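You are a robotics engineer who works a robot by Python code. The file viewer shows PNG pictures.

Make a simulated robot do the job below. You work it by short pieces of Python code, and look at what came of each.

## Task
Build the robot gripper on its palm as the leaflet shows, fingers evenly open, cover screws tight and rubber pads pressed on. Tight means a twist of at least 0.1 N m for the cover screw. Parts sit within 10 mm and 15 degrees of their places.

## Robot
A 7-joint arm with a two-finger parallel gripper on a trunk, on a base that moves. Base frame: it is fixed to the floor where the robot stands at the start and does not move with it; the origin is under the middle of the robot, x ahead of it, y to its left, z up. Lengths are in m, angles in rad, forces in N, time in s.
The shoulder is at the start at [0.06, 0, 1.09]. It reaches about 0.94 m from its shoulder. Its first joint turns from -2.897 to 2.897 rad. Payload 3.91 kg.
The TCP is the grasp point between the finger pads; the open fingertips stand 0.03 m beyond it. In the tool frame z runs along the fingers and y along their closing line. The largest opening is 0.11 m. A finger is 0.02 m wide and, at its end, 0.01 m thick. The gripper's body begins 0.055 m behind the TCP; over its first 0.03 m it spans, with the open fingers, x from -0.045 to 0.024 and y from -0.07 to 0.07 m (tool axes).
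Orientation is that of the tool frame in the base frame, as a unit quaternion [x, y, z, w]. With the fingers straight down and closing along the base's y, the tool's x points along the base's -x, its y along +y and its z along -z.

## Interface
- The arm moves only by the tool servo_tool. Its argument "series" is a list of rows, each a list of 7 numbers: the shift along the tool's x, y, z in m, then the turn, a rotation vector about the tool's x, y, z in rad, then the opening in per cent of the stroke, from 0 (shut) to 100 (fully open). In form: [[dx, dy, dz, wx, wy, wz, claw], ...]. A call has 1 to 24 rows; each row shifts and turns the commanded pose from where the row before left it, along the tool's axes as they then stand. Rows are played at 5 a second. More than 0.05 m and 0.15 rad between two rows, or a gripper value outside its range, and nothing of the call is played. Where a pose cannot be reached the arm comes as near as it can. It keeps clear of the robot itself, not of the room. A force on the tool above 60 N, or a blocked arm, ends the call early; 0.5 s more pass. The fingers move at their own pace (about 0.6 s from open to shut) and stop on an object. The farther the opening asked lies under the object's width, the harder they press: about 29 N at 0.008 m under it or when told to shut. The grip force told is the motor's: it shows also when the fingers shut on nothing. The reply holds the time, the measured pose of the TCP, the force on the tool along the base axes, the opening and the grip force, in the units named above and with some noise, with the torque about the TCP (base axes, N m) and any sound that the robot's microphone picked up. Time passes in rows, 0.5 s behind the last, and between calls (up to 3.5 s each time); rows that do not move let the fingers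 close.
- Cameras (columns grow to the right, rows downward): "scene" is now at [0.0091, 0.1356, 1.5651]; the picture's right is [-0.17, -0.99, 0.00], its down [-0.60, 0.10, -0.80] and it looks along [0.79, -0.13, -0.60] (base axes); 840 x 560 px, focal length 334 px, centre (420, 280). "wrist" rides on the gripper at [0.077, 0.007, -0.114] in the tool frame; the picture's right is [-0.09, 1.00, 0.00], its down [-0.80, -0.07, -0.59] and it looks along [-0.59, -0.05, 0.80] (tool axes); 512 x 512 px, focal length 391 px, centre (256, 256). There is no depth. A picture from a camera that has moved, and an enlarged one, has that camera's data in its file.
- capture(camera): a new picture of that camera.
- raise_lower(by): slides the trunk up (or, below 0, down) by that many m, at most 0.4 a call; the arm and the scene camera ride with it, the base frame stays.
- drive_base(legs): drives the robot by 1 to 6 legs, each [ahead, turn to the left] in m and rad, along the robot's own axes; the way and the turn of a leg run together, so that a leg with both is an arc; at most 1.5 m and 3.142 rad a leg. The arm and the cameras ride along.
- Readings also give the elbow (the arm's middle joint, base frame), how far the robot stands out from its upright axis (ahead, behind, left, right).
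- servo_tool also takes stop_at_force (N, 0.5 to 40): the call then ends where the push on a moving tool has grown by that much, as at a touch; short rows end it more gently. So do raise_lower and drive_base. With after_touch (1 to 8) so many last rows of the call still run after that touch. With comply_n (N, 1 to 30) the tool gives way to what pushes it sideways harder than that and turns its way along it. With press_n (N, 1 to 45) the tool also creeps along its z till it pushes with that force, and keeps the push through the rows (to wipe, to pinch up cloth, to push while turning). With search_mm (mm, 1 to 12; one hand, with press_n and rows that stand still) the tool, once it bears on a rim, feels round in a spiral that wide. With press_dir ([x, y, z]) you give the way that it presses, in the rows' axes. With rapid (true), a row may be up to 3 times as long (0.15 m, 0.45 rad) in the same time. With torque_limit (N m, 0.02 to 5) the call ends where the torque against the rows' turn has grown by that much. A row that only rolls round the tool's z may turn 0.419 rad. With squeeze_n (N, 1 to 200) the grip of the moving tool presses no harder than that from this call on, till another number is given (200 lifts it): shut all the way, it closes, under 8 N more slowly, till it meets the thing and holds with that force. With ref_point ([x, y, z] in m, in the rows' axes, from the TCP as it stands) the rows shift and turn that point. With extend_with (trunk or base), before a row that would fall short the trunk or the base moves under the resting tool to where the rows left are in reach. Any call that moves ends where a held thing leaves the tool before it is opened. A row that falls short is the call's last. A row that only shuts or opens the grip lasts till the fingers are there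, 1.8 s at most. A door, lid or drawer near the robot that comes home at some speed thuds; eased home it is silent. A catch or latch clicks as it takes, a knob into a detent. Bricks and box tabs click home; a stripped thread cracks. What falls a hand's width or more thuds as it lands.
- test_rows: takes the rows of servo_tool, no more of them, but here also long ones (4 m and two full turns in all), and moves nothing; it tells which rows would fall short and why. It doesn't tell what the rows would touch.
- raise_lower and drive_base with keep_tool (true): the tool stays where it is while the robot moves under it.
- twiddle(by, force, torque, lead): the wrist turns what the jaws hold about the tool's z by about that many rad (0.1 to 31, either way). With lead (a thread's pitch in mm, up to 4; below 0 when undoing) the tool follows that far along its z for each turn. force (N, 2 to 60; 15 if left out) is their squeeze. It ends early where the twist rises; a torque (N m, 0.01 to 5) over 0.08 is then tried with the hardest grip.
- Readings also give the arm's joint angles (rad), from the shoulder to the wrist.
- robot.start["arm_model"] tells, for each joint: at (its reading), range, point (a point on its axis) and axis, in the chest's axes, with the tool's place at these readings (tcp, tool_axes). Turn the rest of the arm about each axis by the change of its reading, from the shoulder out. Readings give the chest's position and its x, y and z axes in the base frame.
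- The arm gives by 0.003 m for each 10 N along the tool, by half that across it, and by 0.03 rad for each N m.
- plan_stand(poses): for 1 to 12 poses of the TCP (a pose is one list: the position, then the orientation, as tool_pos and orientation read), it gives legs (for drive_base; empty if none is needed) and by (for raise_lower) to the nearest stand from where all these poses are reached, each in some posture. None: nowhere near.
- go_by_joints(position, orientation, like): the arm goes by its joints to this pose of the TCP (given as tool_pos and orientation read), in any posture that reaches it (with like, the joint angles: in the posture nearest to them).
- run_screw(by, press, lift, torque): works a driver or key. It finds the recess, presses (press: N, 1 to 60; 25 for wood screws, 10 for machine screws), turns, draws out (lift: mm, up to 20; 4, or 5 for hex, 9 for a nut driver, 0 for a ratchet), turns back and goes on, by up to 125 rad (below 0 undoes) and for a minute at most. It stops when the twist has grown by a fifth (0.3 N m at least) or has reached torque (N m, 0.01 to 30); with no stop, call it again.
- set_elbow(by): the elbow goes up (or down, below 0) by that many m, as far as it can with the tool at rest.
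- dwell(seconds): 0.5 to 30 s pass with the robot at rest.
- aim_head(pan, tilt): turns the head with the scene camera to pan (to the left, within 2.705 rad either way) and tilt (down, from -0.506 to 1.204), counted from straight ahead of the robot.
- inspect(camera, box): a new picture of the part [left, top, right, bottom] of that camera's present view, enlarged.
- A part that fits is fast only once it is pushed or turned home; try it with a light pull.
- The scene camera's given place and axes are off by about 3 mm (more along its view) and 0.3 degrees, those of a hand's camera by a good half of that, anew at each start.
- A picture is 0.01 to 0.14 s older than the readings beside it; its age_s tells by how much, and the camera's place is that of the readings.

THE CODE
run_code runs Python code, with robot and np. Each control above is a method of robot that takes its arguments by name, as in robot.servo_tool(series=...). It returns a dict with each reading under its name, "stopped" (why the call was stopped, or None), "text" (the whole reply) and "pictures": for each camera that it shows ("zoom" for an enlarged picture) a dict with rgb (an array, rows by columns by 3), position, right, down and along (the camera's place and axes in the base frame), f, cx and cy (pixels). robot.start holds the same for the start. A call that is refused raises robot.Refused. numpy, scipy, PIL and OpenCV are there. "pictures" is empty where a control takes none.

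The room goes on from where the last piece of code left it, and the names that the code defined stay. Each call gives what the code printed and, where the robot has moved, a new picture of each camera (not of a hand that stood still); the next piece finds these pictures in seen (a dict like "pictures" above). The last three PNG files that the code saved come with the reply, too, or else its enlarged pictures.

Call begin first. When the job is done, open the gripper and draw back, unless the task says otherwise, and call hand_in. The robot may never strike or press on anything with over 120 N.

Request:
begin()

```text
The code runs in /workdir/runs/start0.
time: 0.0
tool_pos: [0.2694, -0.2271, 1.1557]
orientation: [0.001, 1.0, 0.0, 0.0]
wrist_force: [0.1, 0.7, -0.2]
wrist_torque: [0.01, 0.0, 0.04]
opening: 0.11
finger_force: 0.1
joint angles: [-0.265, -0.304, -0.904, 2.162, -0.257, 1.182, -0.517]
elbow: [-0.0199, -0.0535, 1.462]
trunk travel left (down, up): [-0.535, 0.075]
robot x, y, heading: [0.0011, 0.0004, -0.002]
stands out: [0.322, 0.25, 0.258, 0.298]
chest position: [0.0, 0.0009, 1.0894]
chest axes: [[1.0, 0.0, 0.0], [0.0, 1.0, 0.0], [0.0, 0.0, 1.0]]
head pan, tilt: [-0.168, 0.648]
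at 0 s; pictures: scene, wrist
```

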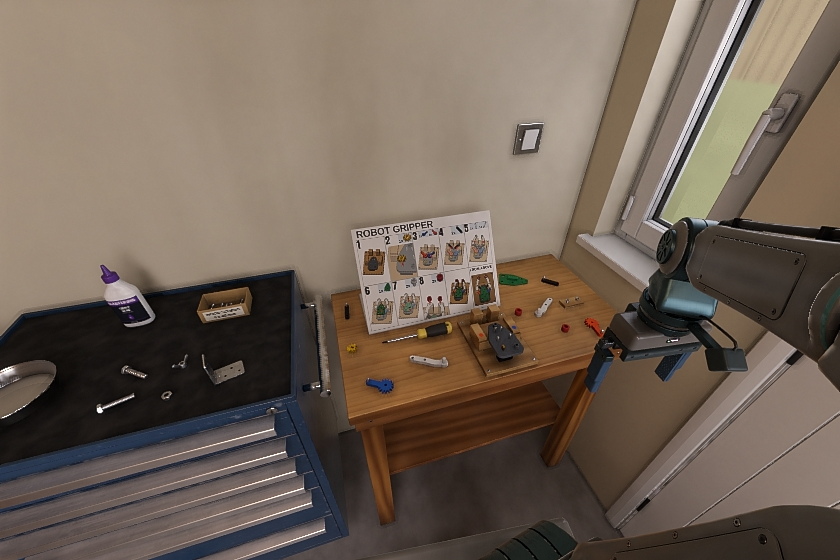

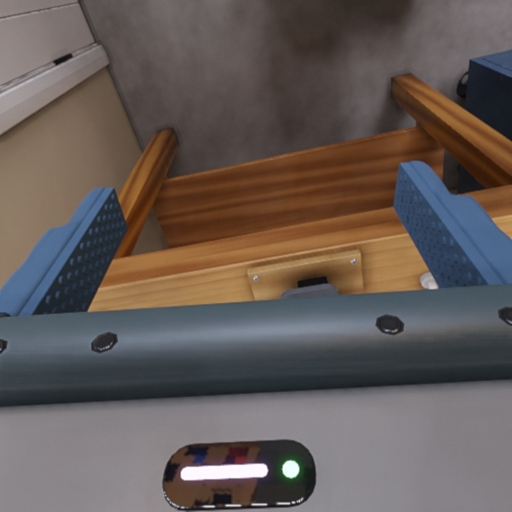

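```python
print(robot.start.keys())
print(robot.start['arm_model'])
r=robot.inspect(camera='scene', box=[345,205,505,340])
print(r['text'])
r=robot.inspect(camera='scene', box=[330,280,480,410])
r=robot.inspect(camera='scene', box=[460,255,620,385])
```

```text
dict_keys(['stopped', 'text', 'time', 'tool_pos', 'orientation', 'wrist_force', 'wrist_torque', 'opening', 'finger_force', 'joint angles', 'elbow', 'trunk travel left (down, up)', 'robot x, y, heading', 'stands out', 'chest position', 'chest axes', 'head pan, tilt', 'pictures', 'arm_model'])
{'at': [-0.26564, -0.30299, -0.90356, 2.16281, -0.25604, 1.18159, -0.51609], 'range': [[-2.86234, 2.86234], [-1.46608, 2.05949], [-2.56563, 2.56563], [0.03491, 2.56563], [-2.86234, 2.86234], [-2.00713, 2.00713], [-3.00197, 3.00197]], 'point': [[0.06, 0.0, -0.1599], [0.06, 0.0, 0.0001], [0.0272, -0.0089, 0.1089], [-0.02, -0.0526, 0.3697], [0.0774, -0.1189, 0.3611], [0.269, -0.2275, 0.2708], [0.269, -0.2275, 0.2008]], 'axis': [[0.0, 0.0, -1.0], [-0.2625, 0.9649, 0.0], [-0.2879, -0.0783, 0.9545], [0.561, 0.794, 0.2344], [0.8047, -0.4565, -0.3794], [0.4935, 0.8698, 0.0], [0.0, 0.0001, -1.0]], 'slides': [False, False, False, False, False, False, False], 'tcp': [0.2689, -0.2275, 0.0658], 'tool_axes': [[-1.0, -0.0001, 0.0], [-0.0001, 1.0, 0.0001], [0.0, 0.0001, -1.0]]}
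4.15 times; it has an f, cx and cy of its own
at 0 s; pictures: 002_zoom.png, 003_zoom.png, 004_zoom.png
```

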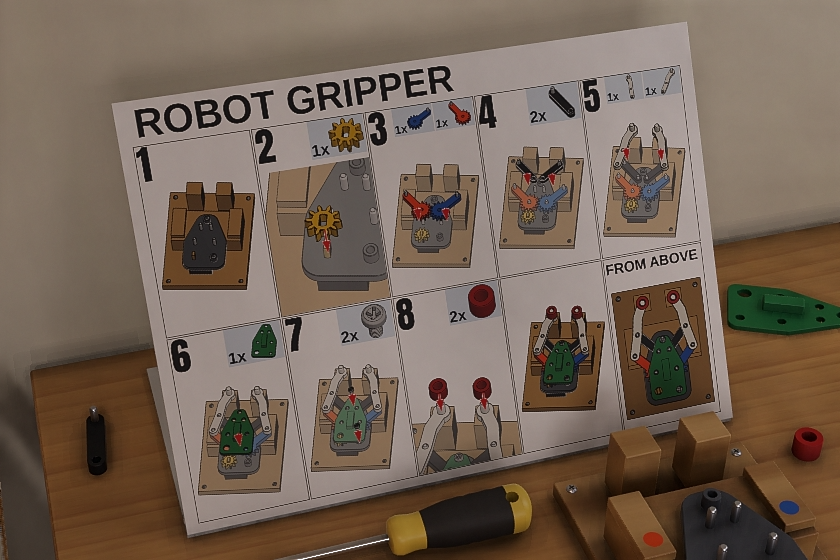

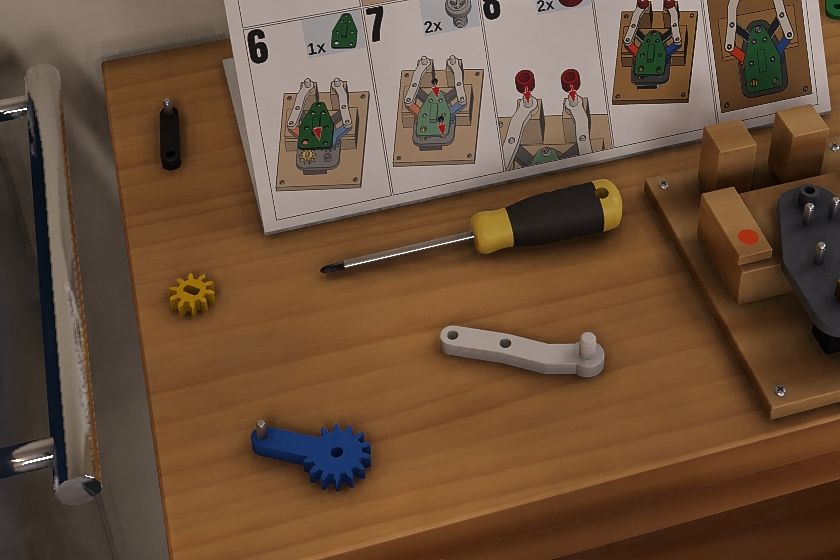

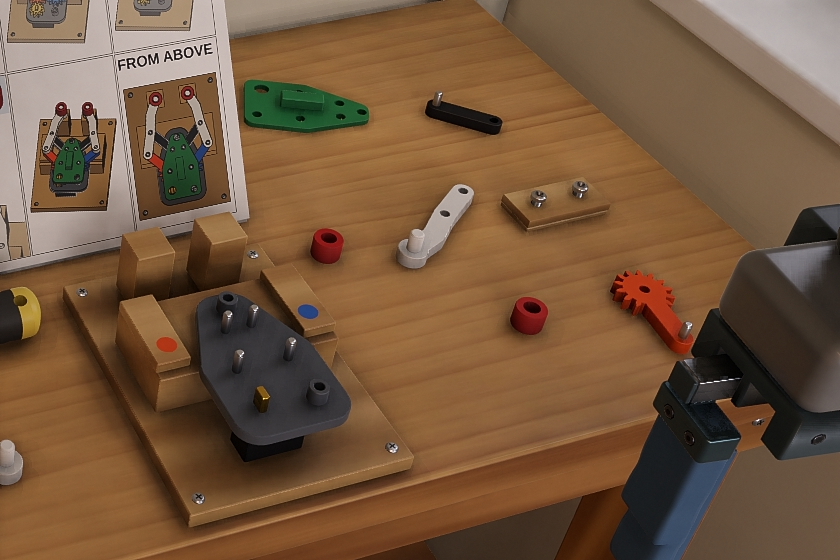

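```python
r=robot.inspect(camera='scene', box=[355,225,425,285])
r=robot.inspect(camera='scene', box=[410,215,495,280])
r=robot.inspect(camera='scene', box=[440,255,505,315])
```

```text
at 0 s; pictures: 005_zoom.png, 006_zoom.png, 007_zoom.png
```

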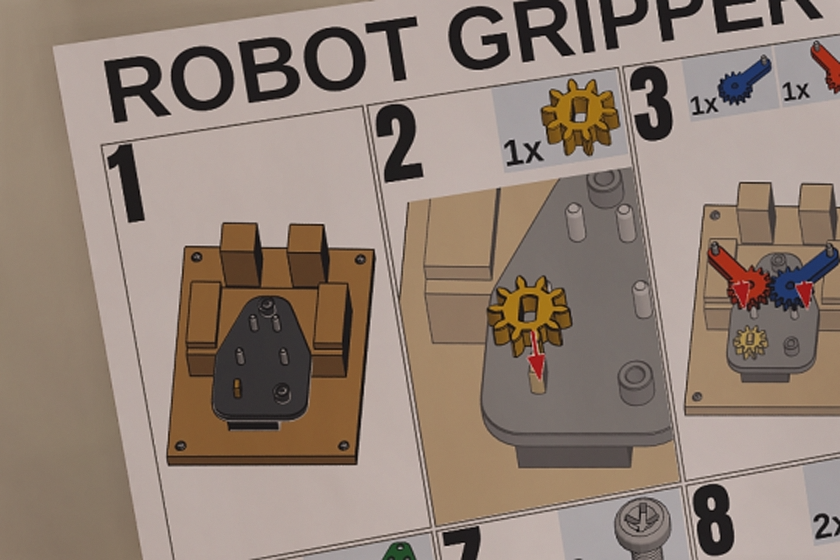

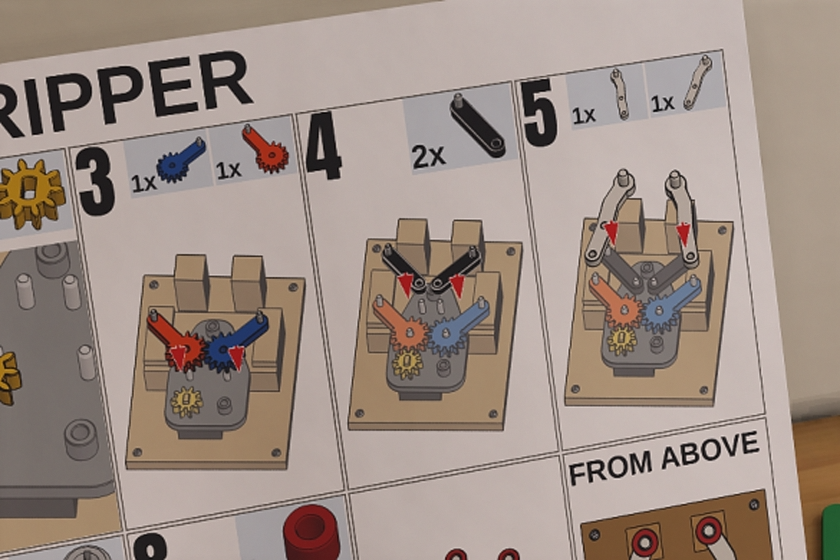

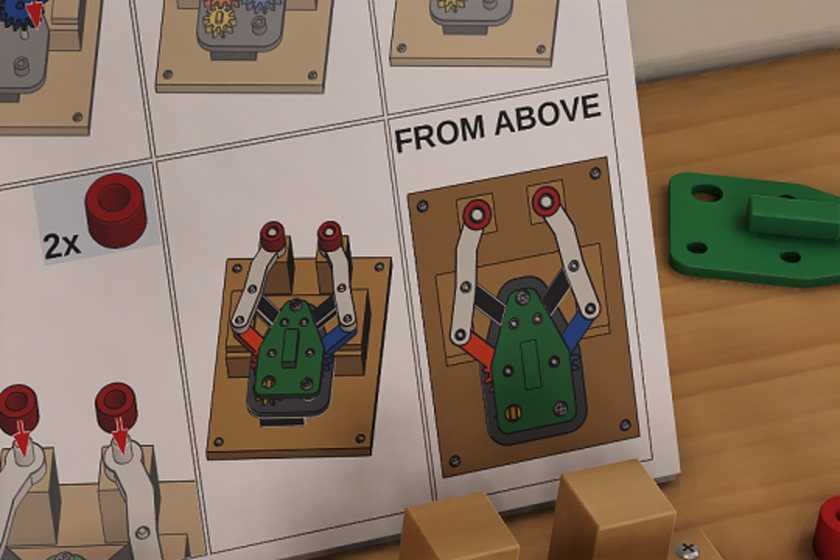

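```python
r=robot.inspect(camera='scene', box=[362,275,452,335])
r=robot.inspect(camera='scene', box=[465,295,545,380])
r=robot.inspect(camera='scene', box=[495,265,610,345])
for k,v in robot.start['pictures'].items():
    print(k,{a:b for a,b in v.items() if a!='rgb'})
```

```text
scene {'position': array([0.0091, 0.1356, 1.5651]), 'right': array([-0.1662, -0.9861,  0.    ]), 'down': array([-0.5954,  0.1003, -0.7971]), 'along': array([ 0.786 , -0.1325, -0.6038]), 'f': 334.3, 'cx': 420.0, 'cy': 280.0, 'age_s': 0.026}
wrist {'position': array([ 0.1921, -0.22  ,  1.2691]), 'right': array([ 8.790e-02,  9.961e-01, -3.000e-04]), 'down': array([ 0.8014, -0.0706,  0.594 ]), 'along': array([ 0.5917, -0.0524, -0.8045]), 'f': 391.0, 'cx': 256.0, 'cy': 256.0, 'age_s': 0.023}
at 0 s; pictures: 008_zoom.png, 009_zoom.png, 010_zoom.png
```

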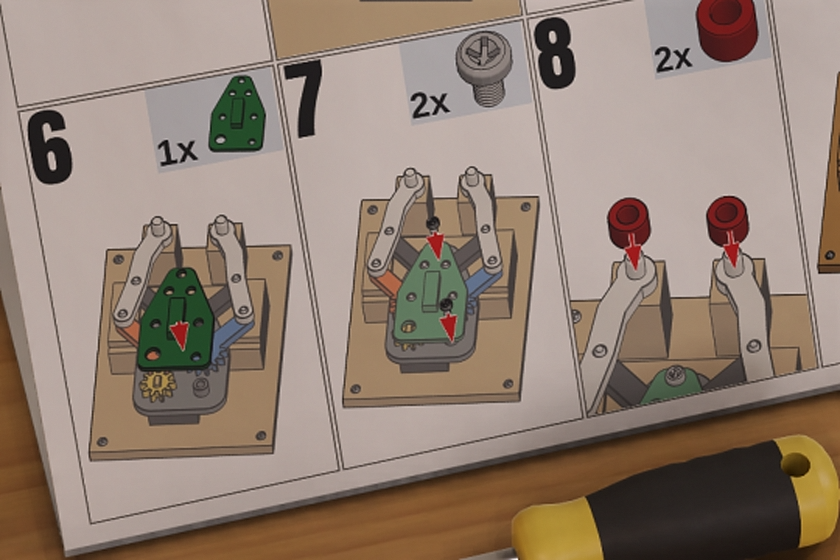

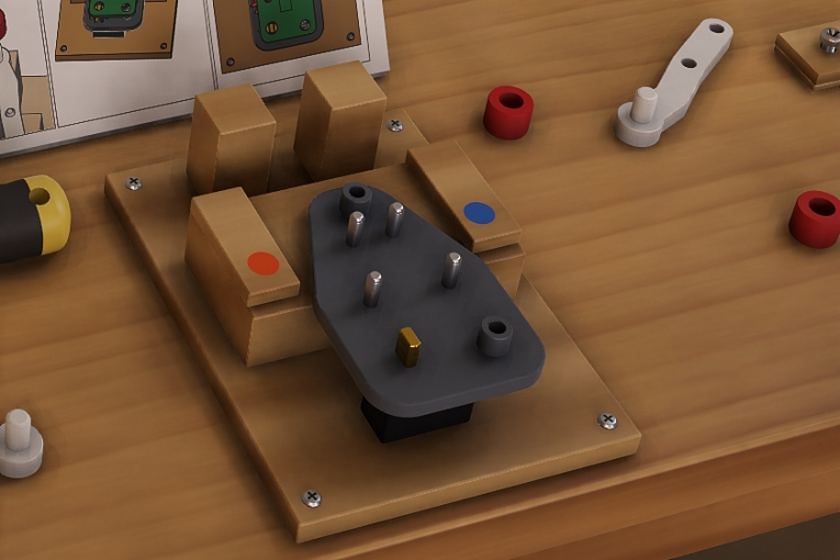

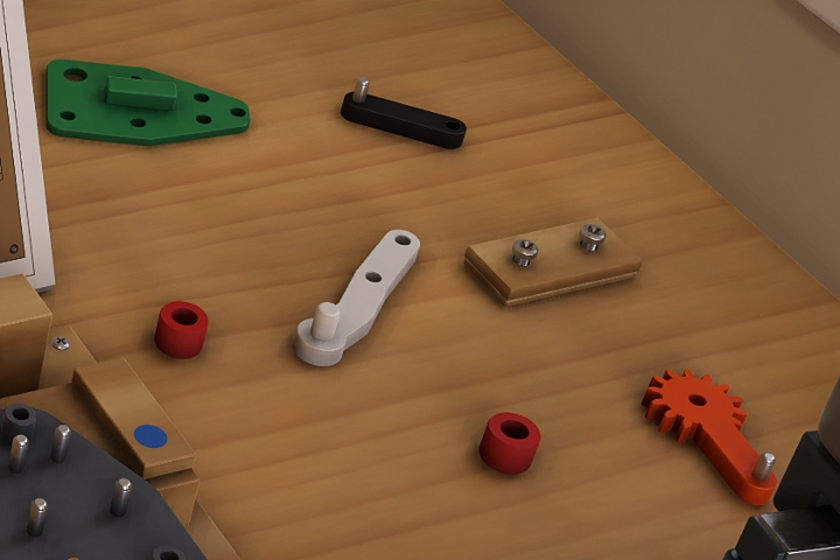

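```python
import time
from scipy.spatial.transform import Rotation as Rot
from PIL import Image, ImageDraw
import cv2
np.set_printoptions(precision=4, suppress=True, linewidth=150)
def ray(p,u,v):
    d=np.array(p['along'])+np.array(p['right'])*(u-p['cx'])/p['f']+np.array(p['down'])*(v-p['cy'])/p['f']
    return np.array(p['position']), d/np.linalg.norm(d)
def onz(p,u,v,z):
    o,d=ray(p,u,v); return o+d*(z-o[2])/d[2]
def proj(p,X):
    d=np.array(X)-p['position']; z=d@p['along']
    return np.stack([p['cx']+p['f']*(d@p['right'])/z, p['cy']+p['f']*(d@p['down'])/z],-1)
def tri(obs):
    A=np.zeros((3,3));b=np.zeros(3)
    for p,u,v in obs:
        o,d=ray(p,u,v);M=np.eye(3)-np.outer(d,d);A+=M;b+=M@o
    X=np.linalg.solve(A,b)
    return X,[np.linalg.norm(np.cross(X-ray(p,u,v)[0],ray(p,u,v)[1])) for p,u,v in obs]
S0=robot.start['pictures']['scene'];W0=robot.start['pictures']['wrist']
z9=robot.inspect(camera='scene', box=[465,295,545,380])['pictures']['zoom']
print({a:b for a,b in z9.items() if a!='rgb'})
print(tri([(z9,312,497),(W0,353,262)]))
print(tri([(z9,607,421),(W0,255,277)]))
```

```text
{'position': array([0.0091, 0.1356, 1.5651]), 'right': array([-0.1662, -0.9861,  0.    ]), 'down': array([-0.5954,  0.1003, -0.7971]), 'along': array([ 0.786 , -0.1325, -0.6038]), 'f': 2202.6, 'cx': -140.0, 'cy': -98.8, 'age_s': 0.026}
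(array([ 0.5056, -0.1236,  0.8735]), [np.float64(0.001783019845544887), np.float64(0.001783019845544994)])
(array([ 0.5208, -0.2506,  0.873 ]), [np.float64(0.002604289162253578), np.float64(0.002604289162253631)])
at 0 s; pictures: 011_zoom.png
```

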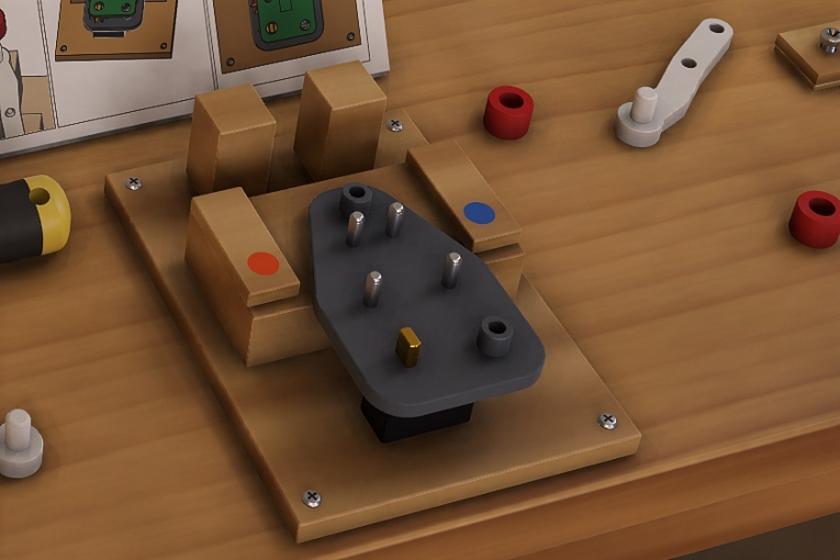

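```python
def ortho(p,x0,x1,y0,y1,z,res=0.001,grid=0.05,name=None):
    # top view: up = +x, left = +y
    xs=np.arange(x1,x0,-res); ys=np.arange(y1,y0,-res)
    X,Y=np.meshgrid(xs,ys,indexing='ij')
    uv=proj(p,np.stack([X,Y,np.full_like(X,z)],-1)).astype(np.float32)
    im=cv2.remap(np.ascontiguousarray(p['rgb']),uv[...,0]-0.5,uv[...,1]-0.5,cv2.INTER_CUBIC)
    im=Image.fromarray(im);d=ImageDraw.Draw(im)
    if grid:
        for x in np.arange(np.ceil(x0/grid)*grid,x1,grid):
            r=(x1-x)/res; d.line([(0,r),(8,r)],fill=(0,255,255)); d.text((10,r-5),'%.3f'%x,fill=(0,255,255))
            for y in np.arange(np.ceil(y0/grid)*grid,y1,grid):
                c=(y1-y)/res; d.line([(c-2,r),(c+2,r)],fill=(0,255,255)); d.line([(c,r-2),(c,r+2)],fill=(0,255,255))
        for y in np.arange(np.ceil(y0/grid)*grid,y1,grid):
            c=(y1-y)/res; d.line([(c,0),(c,8)],fill=(0,255,255)); d.text((c-15,10),'%.3f'%y,fill=(0,255,255))
    if name: im.save(name)
    return im
zz=robot.inspect(camera='scene', box=[320,230,630,440])['pictures']['zoom']
ortho(zz,0.42,0.98,-0.66,0.26,0.863,res=0.0008,name='map.png')
```

```text
at 0 s; pictures: map.png
```

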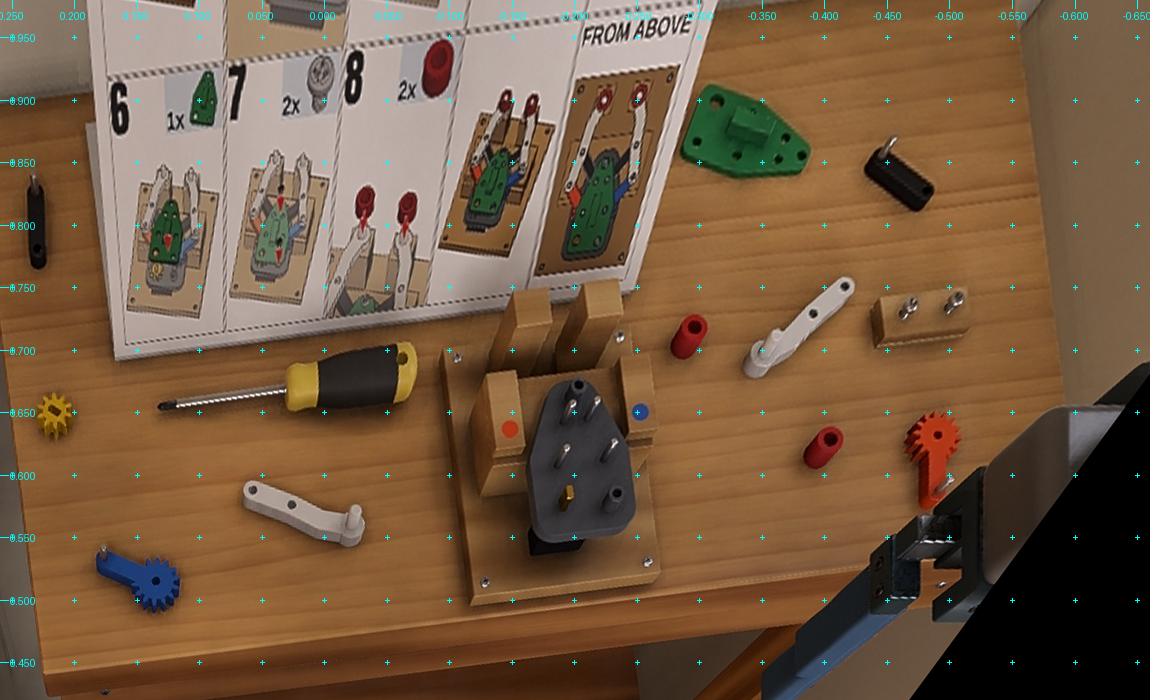

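```python
ims=[]
for pan,tilt in [(0,1.2),(-1.3,1.0),(2.6,1.0),(-2.6,1.0)]:
    r=robot.aim_head(pan=pan,tilt=tilt)
    p=robot.capture(camera='scene')['pictures']['scene']
    ims.append(p['rgb'])
Image.fromarray(np.vstack([np.hstack(ims[:2]),np.hstack(ims[2:])])).save('around.png')
r=robot.aim_head(pan=-0.168,tilt=0.8)
print(r['text'])
def Rdown(yaw):
    # tool down; yaw=0 -> closing along base y, camera toward -x
    return Rot.from_euler('z',yaw)*Rot.from_quat([0,1,0,0])
poses=[list(p)+list(Rdown(y).as_quat()) for p,y in [((0.8,0.23,0.89),0.125),((0.835,-0.46,0.89),-0.8),((0.87,-0.335,0.89),-0.5),((0.6,-0.18,0.93),0.125),((0.52,0.14,0.89),0.125),((0.61,-0.485,0.89),0)]]
print(robot.plan_stand(poses=poses)['text'])
```

```text
time: 13.9
tool_pos: [0.2694, -0.2271, 1.1557]
orientation: [0.001, 1.0, 0.0, 0.0]
wrist_force: [-0.8, 0.8, 0.4]
wrist_torque: [0.02, 0.01, 0.0]
opening: 0.11
finger_force: 0.1
joint angles: [-0.265, -0.304, -0.904, 2.162, -0.257, 1.182, -0.517]
elbow: [-0.0199, -0.0535, 1.462]
trunk travel left (down, up): [-0.535, 0.075]
robot x, y, heading: [0.0011, 0.0004, -0.002]
stands out: [0.322, 0.25, 0.258, 0.298]
chest position: [0.0, 0.0009, 1.0894]
chest axes: [[1.0, 0.0, 0.0], [0.0, 1.0, 0.0], [0.0, 0.0, 1.0]]
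head pan, tilt: [-0.168, 0.799]
legs: [[0.0, -0.464], [0.3354, 0.0], [0.0, 0.464]]
by: -0.2
at 14 s; pictures: scene, wrist, around.png
```

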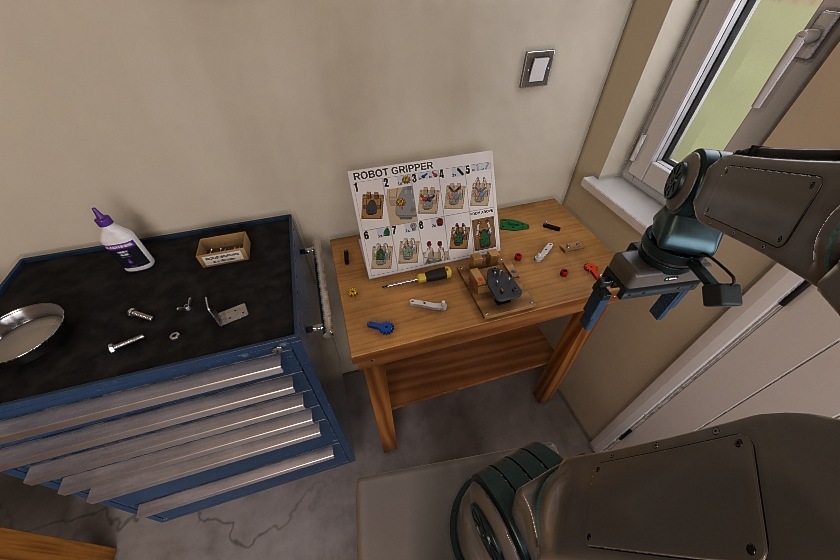

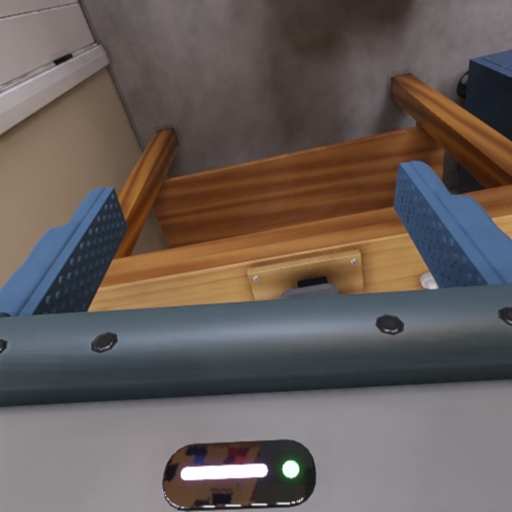

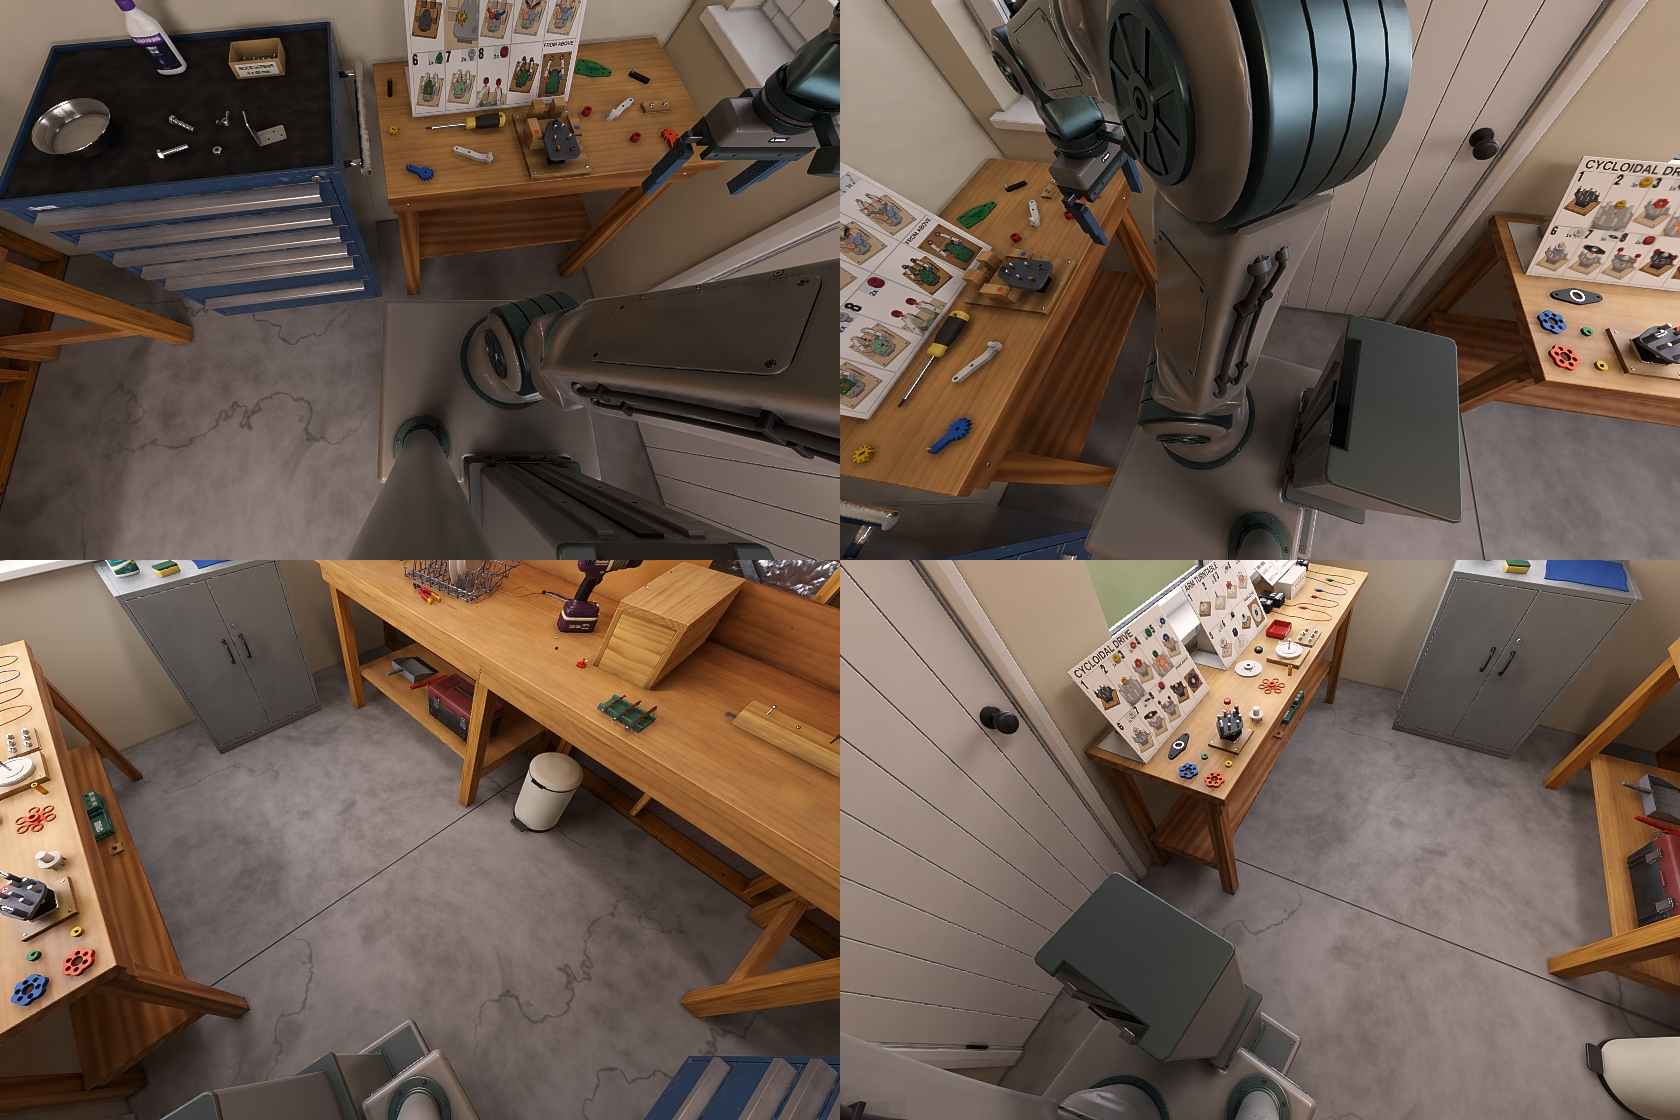

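```python
ST={'last':robot.start,'claw':100.0}
def upd(r):
    if 'tool_pos' in r: ST['last']=r
    return r
def pose(r=None):
    r=r or ST['last']; return np.array(r['tool_pos'],float), Rot.from_quat(r['orientation'])
def brief(r):
    p,R=pose(r); e=(R*Rot.from_quat([0,1,0,0]).inv()).as_euler('ZYX')
    print('t',r['time'],'pos',p,'ypr',e,'F',r['wrist_force'],'T',r['wrist_torque'],'open',r['opening'],'ff',r['finger_force'],'stop',r['stopped'])
def mkrows(p0,R0,p1,R1,claw,step=0.04,astep=0.12,nmin=1):
    rv=(R0.inv()*R1).as_rotvec(); d=np.array(p1)-p0
    n=max(nmin,int(np.ceil(np.linalg.norm(d)/step-1e-9)),int(np.ceil(np.linalg.norm(rv)/astep-1e-9)))
    rows=[];R=R0
    for i in range(n):
        rows.append([float(x) for x in list(R.inv().apply(d/n))+list(rv/n)+[claw]]); R=R*Rot.from_rotvec(rv/n)
    return rows
def servo(rows,**k):
    r=None
    for i in range(0,len(rows),24):
        r=upd(robot.servo_tool(series=rows[i:i+24],**k))
        if r['stopped']: break
    ST['claw']=rows[-1][6]
    return r
def goto(p,R=None,claw=None,step=0.04,astep=0.12,nmin=1,v=True,**k):
    p0,R0=pose()
    if R is None: R=R0
    if claw is None: claw=ST['claw']
    r=servo(mkrows(p0,R0,p,R,claw,step,astep,nmin),**k)
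    if v: brief(r)
    return r
upd(robot.dwell(seconds=0.5))
r=goto([0.33,-0.05,1.17],Rdown(0))
print(r['text'])
print(r['pictures'].keys())
r=upd(robot.drive_base(legs=[[0,-1.2],[0.18,0],[0,1.325]]))
print(r['text'])
```

```text
t 15.9 pos [ 0.3279 -0.0519  1.1698] ypr [ 0.     0.    -0.004] F [-0.3, -0.2, -0.8] T [0.01, -0.03, -0.01] open 0.11 ff 0.1 stop None
time: 15.9
tool_pos: [0.3279, -0.0519, 1.1698]
orientation: [0.0, 1.0, -0.002, 0.0]
wrist_force: [-0.3, -0.2, -0.8]
wrist_torque: [0.01, -0.03, -0.01]
opening: 0.11
finger_force: 0.1
joint angles: [-0.342, -0.309, -0.414, 2.213, -0.134, 1.215, -0.007]
elbow: [-0.0125, -0.0412, 1.4604]
joints allow a turn about the tool's z of: [3.316, -4.189]
trunk travel left (down, up): [-0.535, 0.075]
robot x, y, heading: [0.0011, 0.0004, -0.002]
stands out: [0.373, 0.25, 0.258, 0.258]
chest position: [-0.0001, 0.0008, 1.0894]
chest axes: [[1.0, 0.0001, 0.0001], [-0.0001, 1.0, 0.0001], [-0.0001, -0.0001, 1.0]]
head pan, tilt: [-0.168, 0.799]
dict_keys([])
time: 23.4
tool_pos: [0.3969, -0.1884, 1.1692]
orientation: [-0.045, 0.999, 0.0, 0.0]
wrist_force: [0.2, 0.3, -0.1]
wrist_torque: [0.03, -0.04, 0.01]
opening: 0.11
finger_force: 0.1
joint angles: [-0.342, -0.307, -0.417, 2.213, -0.133, 1.213, -0.01]
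elbow: [0.0561, -0.2124, 1.4622]
trunk travel left (down, up): [-0.535, 0.075]
robot x, y, heading: [0.067, -0.1632, 0.088]
stands out: [0.374, 0.256, 0.258, 0.258]
chest position: [0.0647, -0.1659, 1.0891]
chest axes: [[0.996, 0.0893, 0.0], [-0.0893, 0.996, -0.0001], [0.0, 0.0001, 1.0]]
head pan, tilt: [-0.168, 0.799]
at 23 s; pictures: scene, wrist
```

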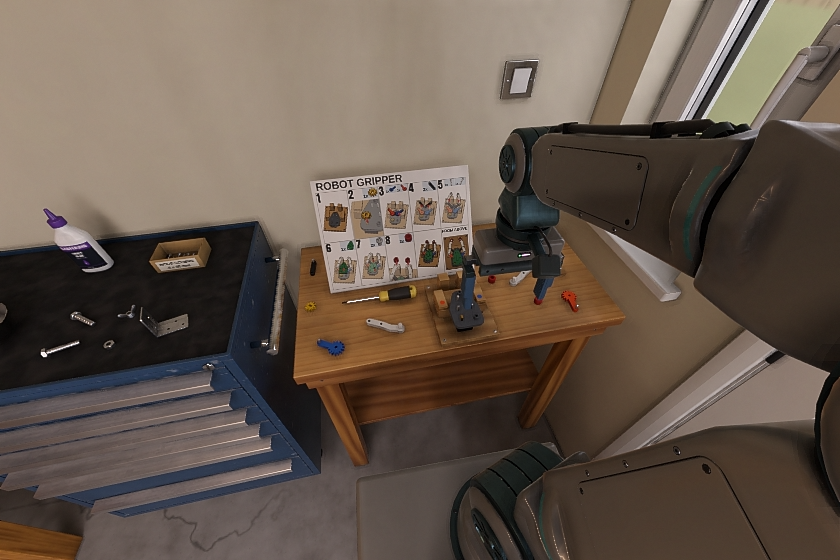

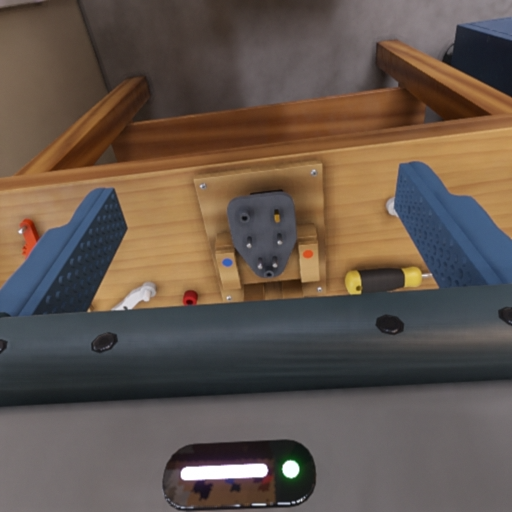

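```python
r=upd(robot.drive_base(legs=[[0.12,0.0]],stop_at_force=10))
print(r['text'])
S=robot.capture(camera='scene')['pictures']['scene']
print({a:b for a,b in S.items() if a!='rgb'})
for z in (0.85,0.88,0.9): print(onz(S,358,477,z))
```

```text
time: 26.2
tool_pos: [0.5116, -0.178, 1.1699]
orientation: [-0.045, 0.999, 0.001, 0.0]
wrist_force: [0.1, -0.2, 0.9]
wrist_torque: [0.02, -0.01, 0.01]
opening: 0.11
finger_force: 0.1
joint angles: [-0.342, -0.307, -0.417, 2.213, -0.131, 1.213, -0.012]
elbow: [0.1688, -0.1971, 1.4616]
trunk travel left (down, up): [-0.535, 0.075]
robot x, y, heading: [0.1789, -0.1552, 0.087]
stands out: [0.374, 0.251, 0.258, 0.258]
chest position: [0.1799, -0.1567, 1.0891]
chest axes: [[0.996, 0.0895, -0.0002], [-0.0895, 0.996, -0.0001], [0.0002, 0.0001, 1.0]]
head pan, tilt: [-0.168, 0.799]
{'position': array([ 0.1713, -0.0204,  1.5525]), 'right': array([-0.0784, -0.9969,  0.0001]), 'down': array([-0.7142,  0.0561, -0.6976]), 'along': array([ 0.6955, -0.0548, -0.7165]), 'f': 334.3, 'cx': 420.0, 'cy': 280.0, 'age_s': 0.051}
[0.3515 0.0812 0.85  ]
[0.3438 0.0769 0.88  ]
[0.3386 0.074  0.9   ]
at 26 s; pictures: scene, wrist
```

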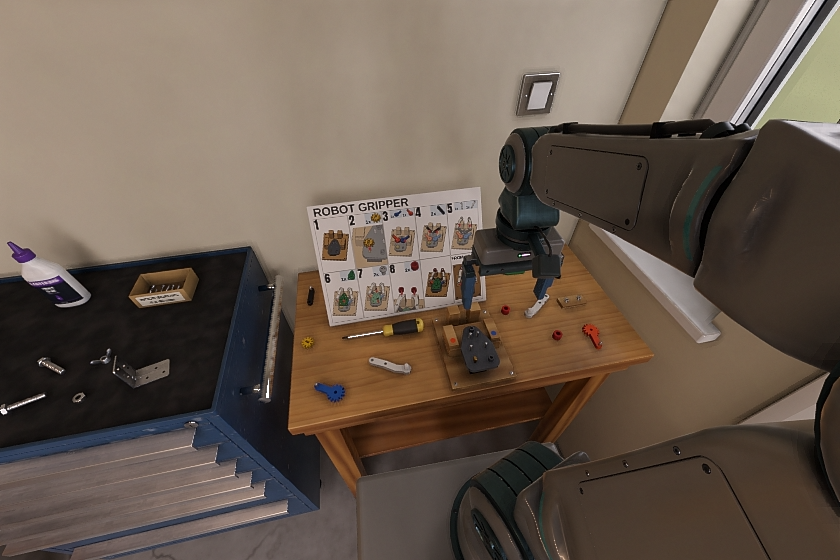

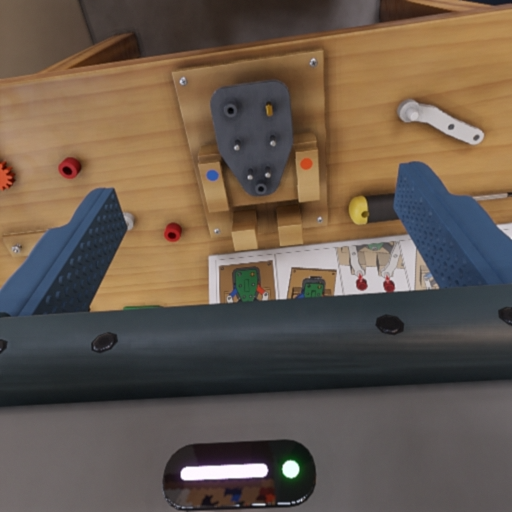

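```python
t=time.time()
z=robot.inspect(camera='wrist', box=[160,40,350,260])
print(time.time()-t, z['text'], z['pictures']['zoom']['rgb'].shape,{a:b for a,b in z['pictures']['zoom'].items() if a!='rgb'})
z=robot.inspect(camera='wrist', box=[195,75,325,205])
print(time.time()-t, z['text'], z['pictures']['zoom']['rgb'].shape,{a:b for a,b in z['pictures']['zoom'].items() if a!='rgb'})
print(z.keys())
z=robot.inspect(camera='scene', box=[425,295,525,395])
```

```text
0.955068826675415 2.33 times; it has an f, cx and cy of its own (512, 512, 3) {'position': array([ 0.4362, -0.1778,  1.2839]), 'right': array([-0.003 ,  1.    , -0.0013]), 'down': array([0.8045, 0.0032, 0.594 ]), 'along': array([ 0.594 ,  0.0007, -0.8045]), 'f': 910.0, 'cx': 258.3, 'cy': 502.7, 'age_s': 0.048}
1.6642520427703857 3.94 times; it has an f, cx and cy of its own (512, 512, 3) {'position': array([ 0.4362, -0.1778,  1.2839]), 'right': array([-0.003 ,  1.    , -0.0013]), 'down': array([0.8045, 0.0032, 0.594 ]), 'along': array([ 0.594 ,  0.0007, -0.8045]), 'f': 1540.0, 'cx': 240.2, 'cy': 712.9, 'age_s': 0.048}
dict_keys(['stopped', 'text', '3.94 times; it has an f, cx and cy of its own', 'pictures'])
at 26 s; pictures: 031_zoom.png, 032_zoom.png, 033_zoom.png
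```

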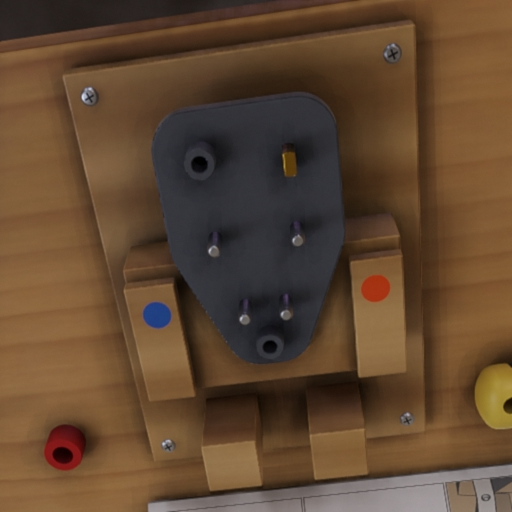

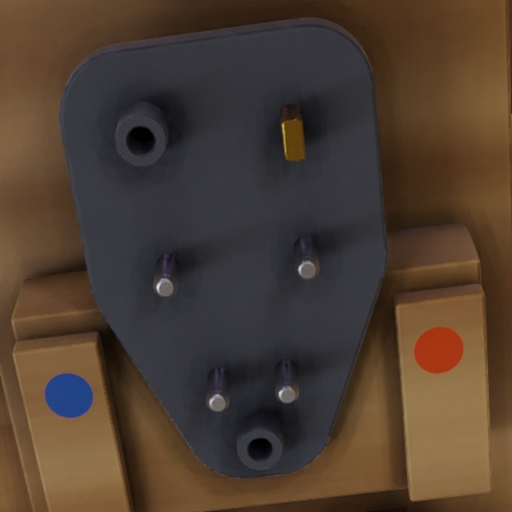

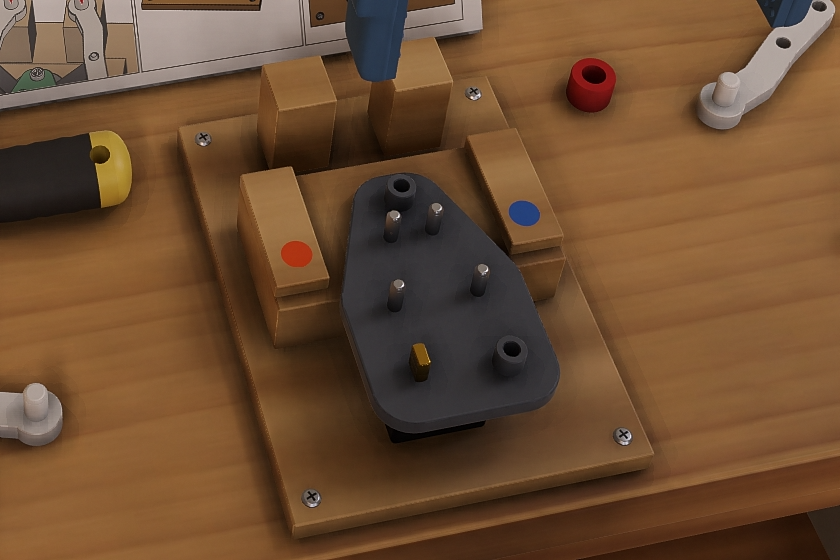

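```python
zs=z['pictures']['zoom']
zw=robot.inspect(camera='wrist', box=[195,75,325,205])['pictures']['zoom']
zw2=robot.inspect(camera='wrist', box=[160,40,350,260])['pictures']['zoom']
F={}
for n,a,b,c in [('red',(296,254),(438,350),(263,263)),('blue',(524,213),(69,395),(479,213)),('pinL',(398,284),(308,269),(375,275)),('pinR',(483,269),(164,286),(455,257)),
   ('upL',(394,215),(288,394),(358,216)),('upR',(436,207),(217,403),(397,207)),('bossT',(401,186),(260,448),(357,192)),('bossB',(512,349),(141,140),(497,328)),('shaft',(420,353),(293,140),(410,336))]:
    X,e=tri([(zs,*a),(zw,*b)]); X2,e2=tri([(z9,*c),(zw,*b)]); F[n]=X; print(n,X,np.round(e,4),X2,np.round(e2,4))
for n,a,b,c in [('sNL',(312,498),(392,53),(312,497)),('sNR',(623,437),(90,96),(607,421)),('sFL',(203,139),(407,419),(133,183)),('sFR',(473,93),(168,445),(395,125))]:
    X,e=tri([(zs,*a),(zw2,*b)]); X2,e2=tri([(z9,*c),(zw2,*b)]); F[n]=X; print(n,X,np.round(e,4),X2,np.round(e2,4))
for a,b in [((351,229),(307,206)),((490,210),(481,186)),((368,335),(329,326)),((500,305),(487,300))]:
    print(tri([(S0,*a),(S,*b)]))
print('sill',tri([(S0,577,236),(S,585,226)]))
```

```text
red [ 0.5931 -0.128   0.9168] [0.0001 0.0001] [ 0.5948 -0.1277  0.9118] [0.0007 0.0007]
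blue [ 0.6024 -0.2218  0.9224] [0.001 0.001] [ 0.6063 -0.2233  0.9131] [0.0015 0.0015]
pinL [ 0.566  -0.1624  0.9329] [0.0005 0.0005] [ 0.5677 -0.1625  0.9272] [0.001 0.001]
pinR [ 0.5697 -0.1963  0.9339] [0.0008 0.0008] [ 0.5719 -0.197   0.927 ] [0.0013 0.0013]
upL [ 0.5966 -0.1664  0.935 ] [0.0004 0.0004] [ 0.5992 -0.1666  0.928 ] [0.0012 0.0012]
upR [ 0.5989 -0.1837  0.9353] [0.0004 0.0004] [ 0.6021 -0.1844  0.9272] [0.0012 0.0012]
bossT [ 0.6135 -0.1729  0.9305] [0.0003 0.0003] [ 0.6165 -0.1733  0.9234] [0.001 0.001]
bossB [ 0.5383 -0.2013  0.9265] [0.0011 0.0011] [ 0.5397 -0.202   0.9203] [0.0016 0.0016]
shaft [ 0.5383 -0.1663  0.9275] [0.0004 0.0004] [ 0.5392 -0.1667  0.9227] [0.0011 0.0011]
sNL [ 0.5084 -0.1241  0.8769] [0.0006 0.0006] [ 0.5089 -0.1238  0.8729] [0.0009 0.0009]
sNR [ 0.5249 -0.25    0.8767] [0.0017 0.0017] [ 0.5255 -0.2507  0.8723] [0.0018 0.0018]
sFL [ 0.6787 -0.1013  0.8833] [0.0003 0.0003] [ 0.6822 -0.1003  0.8763] [0.0004 0.0004]
sFR [ 0.6874 -0.2237  0.8941] [0.0003 0.0003] [ 0.6955 -0.2258  0.8803] [0.0012 0.0012]
(array([0.8468, 0.1867, 1.1214]), [np.float64(0.00033013668661186586), np.float64(0.00033013668661171385)])
(array([ 0.8988, -0.2293,  1.1223]), [np.float64(0.0010360131623603536), np.float64(0.0010360131623608094)])
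(array([0.7046, 0.1726, 0.8504]), [np.float64(0.0011209243467620042), np.float64(0.0011209243467620287)])
(array([ 0.7564, -0.25  ,  0.8574]), [np.float64(0.0011863945884495778), np.float64(0.0011863945884495852)])
sill (array([ 0.774 , -0.4555,  1.0805]), [np.float64(0.0009783114578548072), np.float64(0.000978311457854634)])
at 26 s; pictures: 034_zoom.png, 035_zoom.png
```

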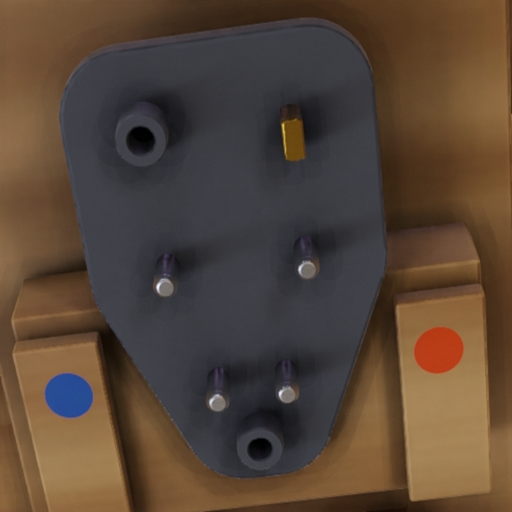

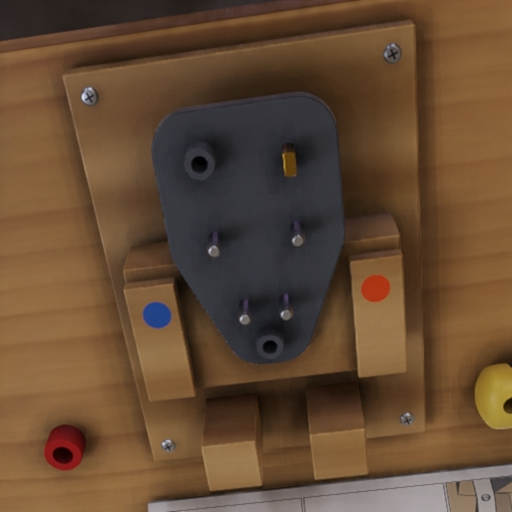

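```python
import glob, os, pickle
def mosaic(cam,box,scale=4):
    W,H=(512,512) if cam=='wrist' else (840,560)
    tw,th=int(W/scale),int(H/scale)
    l,t,r_,b=[int(round(x)) for x in box]
    l=max(l,0);t=max(t,0);r_=min(r_,W);b=min(b,H)
    nx=int(np.ceil((r_-l)/tw));ny=int(np.ceil((b-t)/th))
    l=int(np.clip(round((l+r_)/2-nx*tw/2),0,max(W-nx*tw,0))); t=int(np.clip(round((t+b)/2-ny*th/2),0,max(H-ny*th,0)))
    rows=[];P=None
    for j in range(ny):
        row=[]
        for i in range(nx):
            p=robot.inspect(camera=cam,box=[l+i*tw,t+j*th,l+(i+1)*tw,t+(j+1)*th])['pictures']['zoom']
            if P is None: P=dict(p)
            row.append(p['rgb'])
        rows.append(np.hstack(row))
    P['rgb']=np.vstack(rows); P['tool']=pose(); P['cam']=cam; P['q']=ST['last']['joint angles']
    return P
def cap(cam='wrist'):
    p=dict(robot.capture(camera=cam)['pictures'][cam]); p['tool']=pose(); p['cam']=cam; return p
def shot(pts,margin=12,scale=4,cam='wrist'):
    p=cap(cam); uv=proj(p,np.array(pts).reshape(-1,3))
    return mosaic(cam,[uv[:,0].min()-margin,uv[:,1].min()-margin,uv[:,0].max()+margin,uv[:,1].max()+margin],scale)
def settle(s=0.5):
    return upd(robot.dwell(seconds=s))
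PALM=[F[k] for k in ['red','blue','bossT','bossB','shaft']]
CAL=[]
c=np.array([0.572,-0.178,1.0])
for yaw,off in [(0.125,[0,0,0.0]),(0.9,[0,0,0]),(1.7,[0,0,0]),(-0.7,[0,0,0]),(-1.45,[0,0,0])]:
    goto(c+off,Rdown(yaw)); brief(settle())
    CAL.append(shot(PALM,margin=15,scale=3.2))
    print(CAL[-1]['rgb'].shape)
Image.fromarray(CAL[0]['rgb']).save('a.png');Image.fromarray(CAL[2]['rgb']).save('b.png')
```

```text
t 27.8 pos [ 0.5736 -0.1777  1.0012] ypr [ 0.1201  0.0021 -0.0019] F [-0.3, -0.6, 0.4] T [0.03, -0.01, 0.02] open 0.11 ff 0.2 stop None
t 28.3 pos [ 0.5736 -0.1777  1.0014] ypr [ 0.1201  0.0001 -0.002 ] F [0.6, 0.1, 0.7] T [-0.01, -0.01, 0.01] open 0.11 ff 0.0 stop None
(1024, 1024, 3)
t 30.2 pos [ 0.5724 -0.179   0.9977] ypr [0.9094 0.0018 0.0009] F [0.3, 0.6, -0.3] T [0.0, -0.04, 0.01] open 0.11 ff 0.1 stop None
t 30.7 pos [ 0.5723 -0.179   0.9981] ypr [ 0.9067  0.0027 -0.0009] F [-0.3, 0.1, 0.7] T [0.0, 0.0, -0.02] open 0.11 ff 0.1 stop None
(1024, 1024, 3)
t 32.4 pos [ 0.57   -0.1791  1.0005] ypr [ 1.6996 -0.0028 -0.0002] F [-0.4, 0.1, -0.3] T [0.01, -0.01, 0.01] open 0.11 ff 0.2 stop None
t 32.9 pos [ 0.57   -0.1791  1.0005] ypr [ 1.6996 -0.0028 -0.0002] F [-0.1, 0.4, 0.1] T [-0.01, -0.01, -0.04] open 0.11 ff 0.0 stop None
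(1024, 1024, 3)
t 37.3 pos [ 0.5722 -0.1778  1.0019] ypr [-0.7042 -0.0031  0.0033] F [1.2, -0.5, -0.1] T [-0.02, 0.0, -0.02] open 0.11 ff 0.1 stop None
t 37.8 pos [ 0.5721 -0.1777  1.0017] ypr [-0.7005 -0.0056  0.0021] F [-0.1, -0.3, -0.7] T [0.0, 0.02, 0.0] open 0.11 ff 0.1 stop None
(1024, 1024, 3)
t 39.5 pos [ 0.5729 -0.1763  0.9977] ypr [-1.452   0.0003 -0.0056] F [-0.3, -0.1, 0.1] T [-0.01, 0.0, 0.01] open 0.11 ff 0.0 stop None
t 40.0 pos [ 0.573  -0.1764  0.9978] ypr [-1.4491  0.0003 -0.0056] F [-1.0, 0.2, -0.1] T [-0.01, -0.02, 0.01] open 0.11 ff 0.1 stop None
(1024, 1024, 3)
at 40 s; pictures: scene, wrist, a.png, b.png
```

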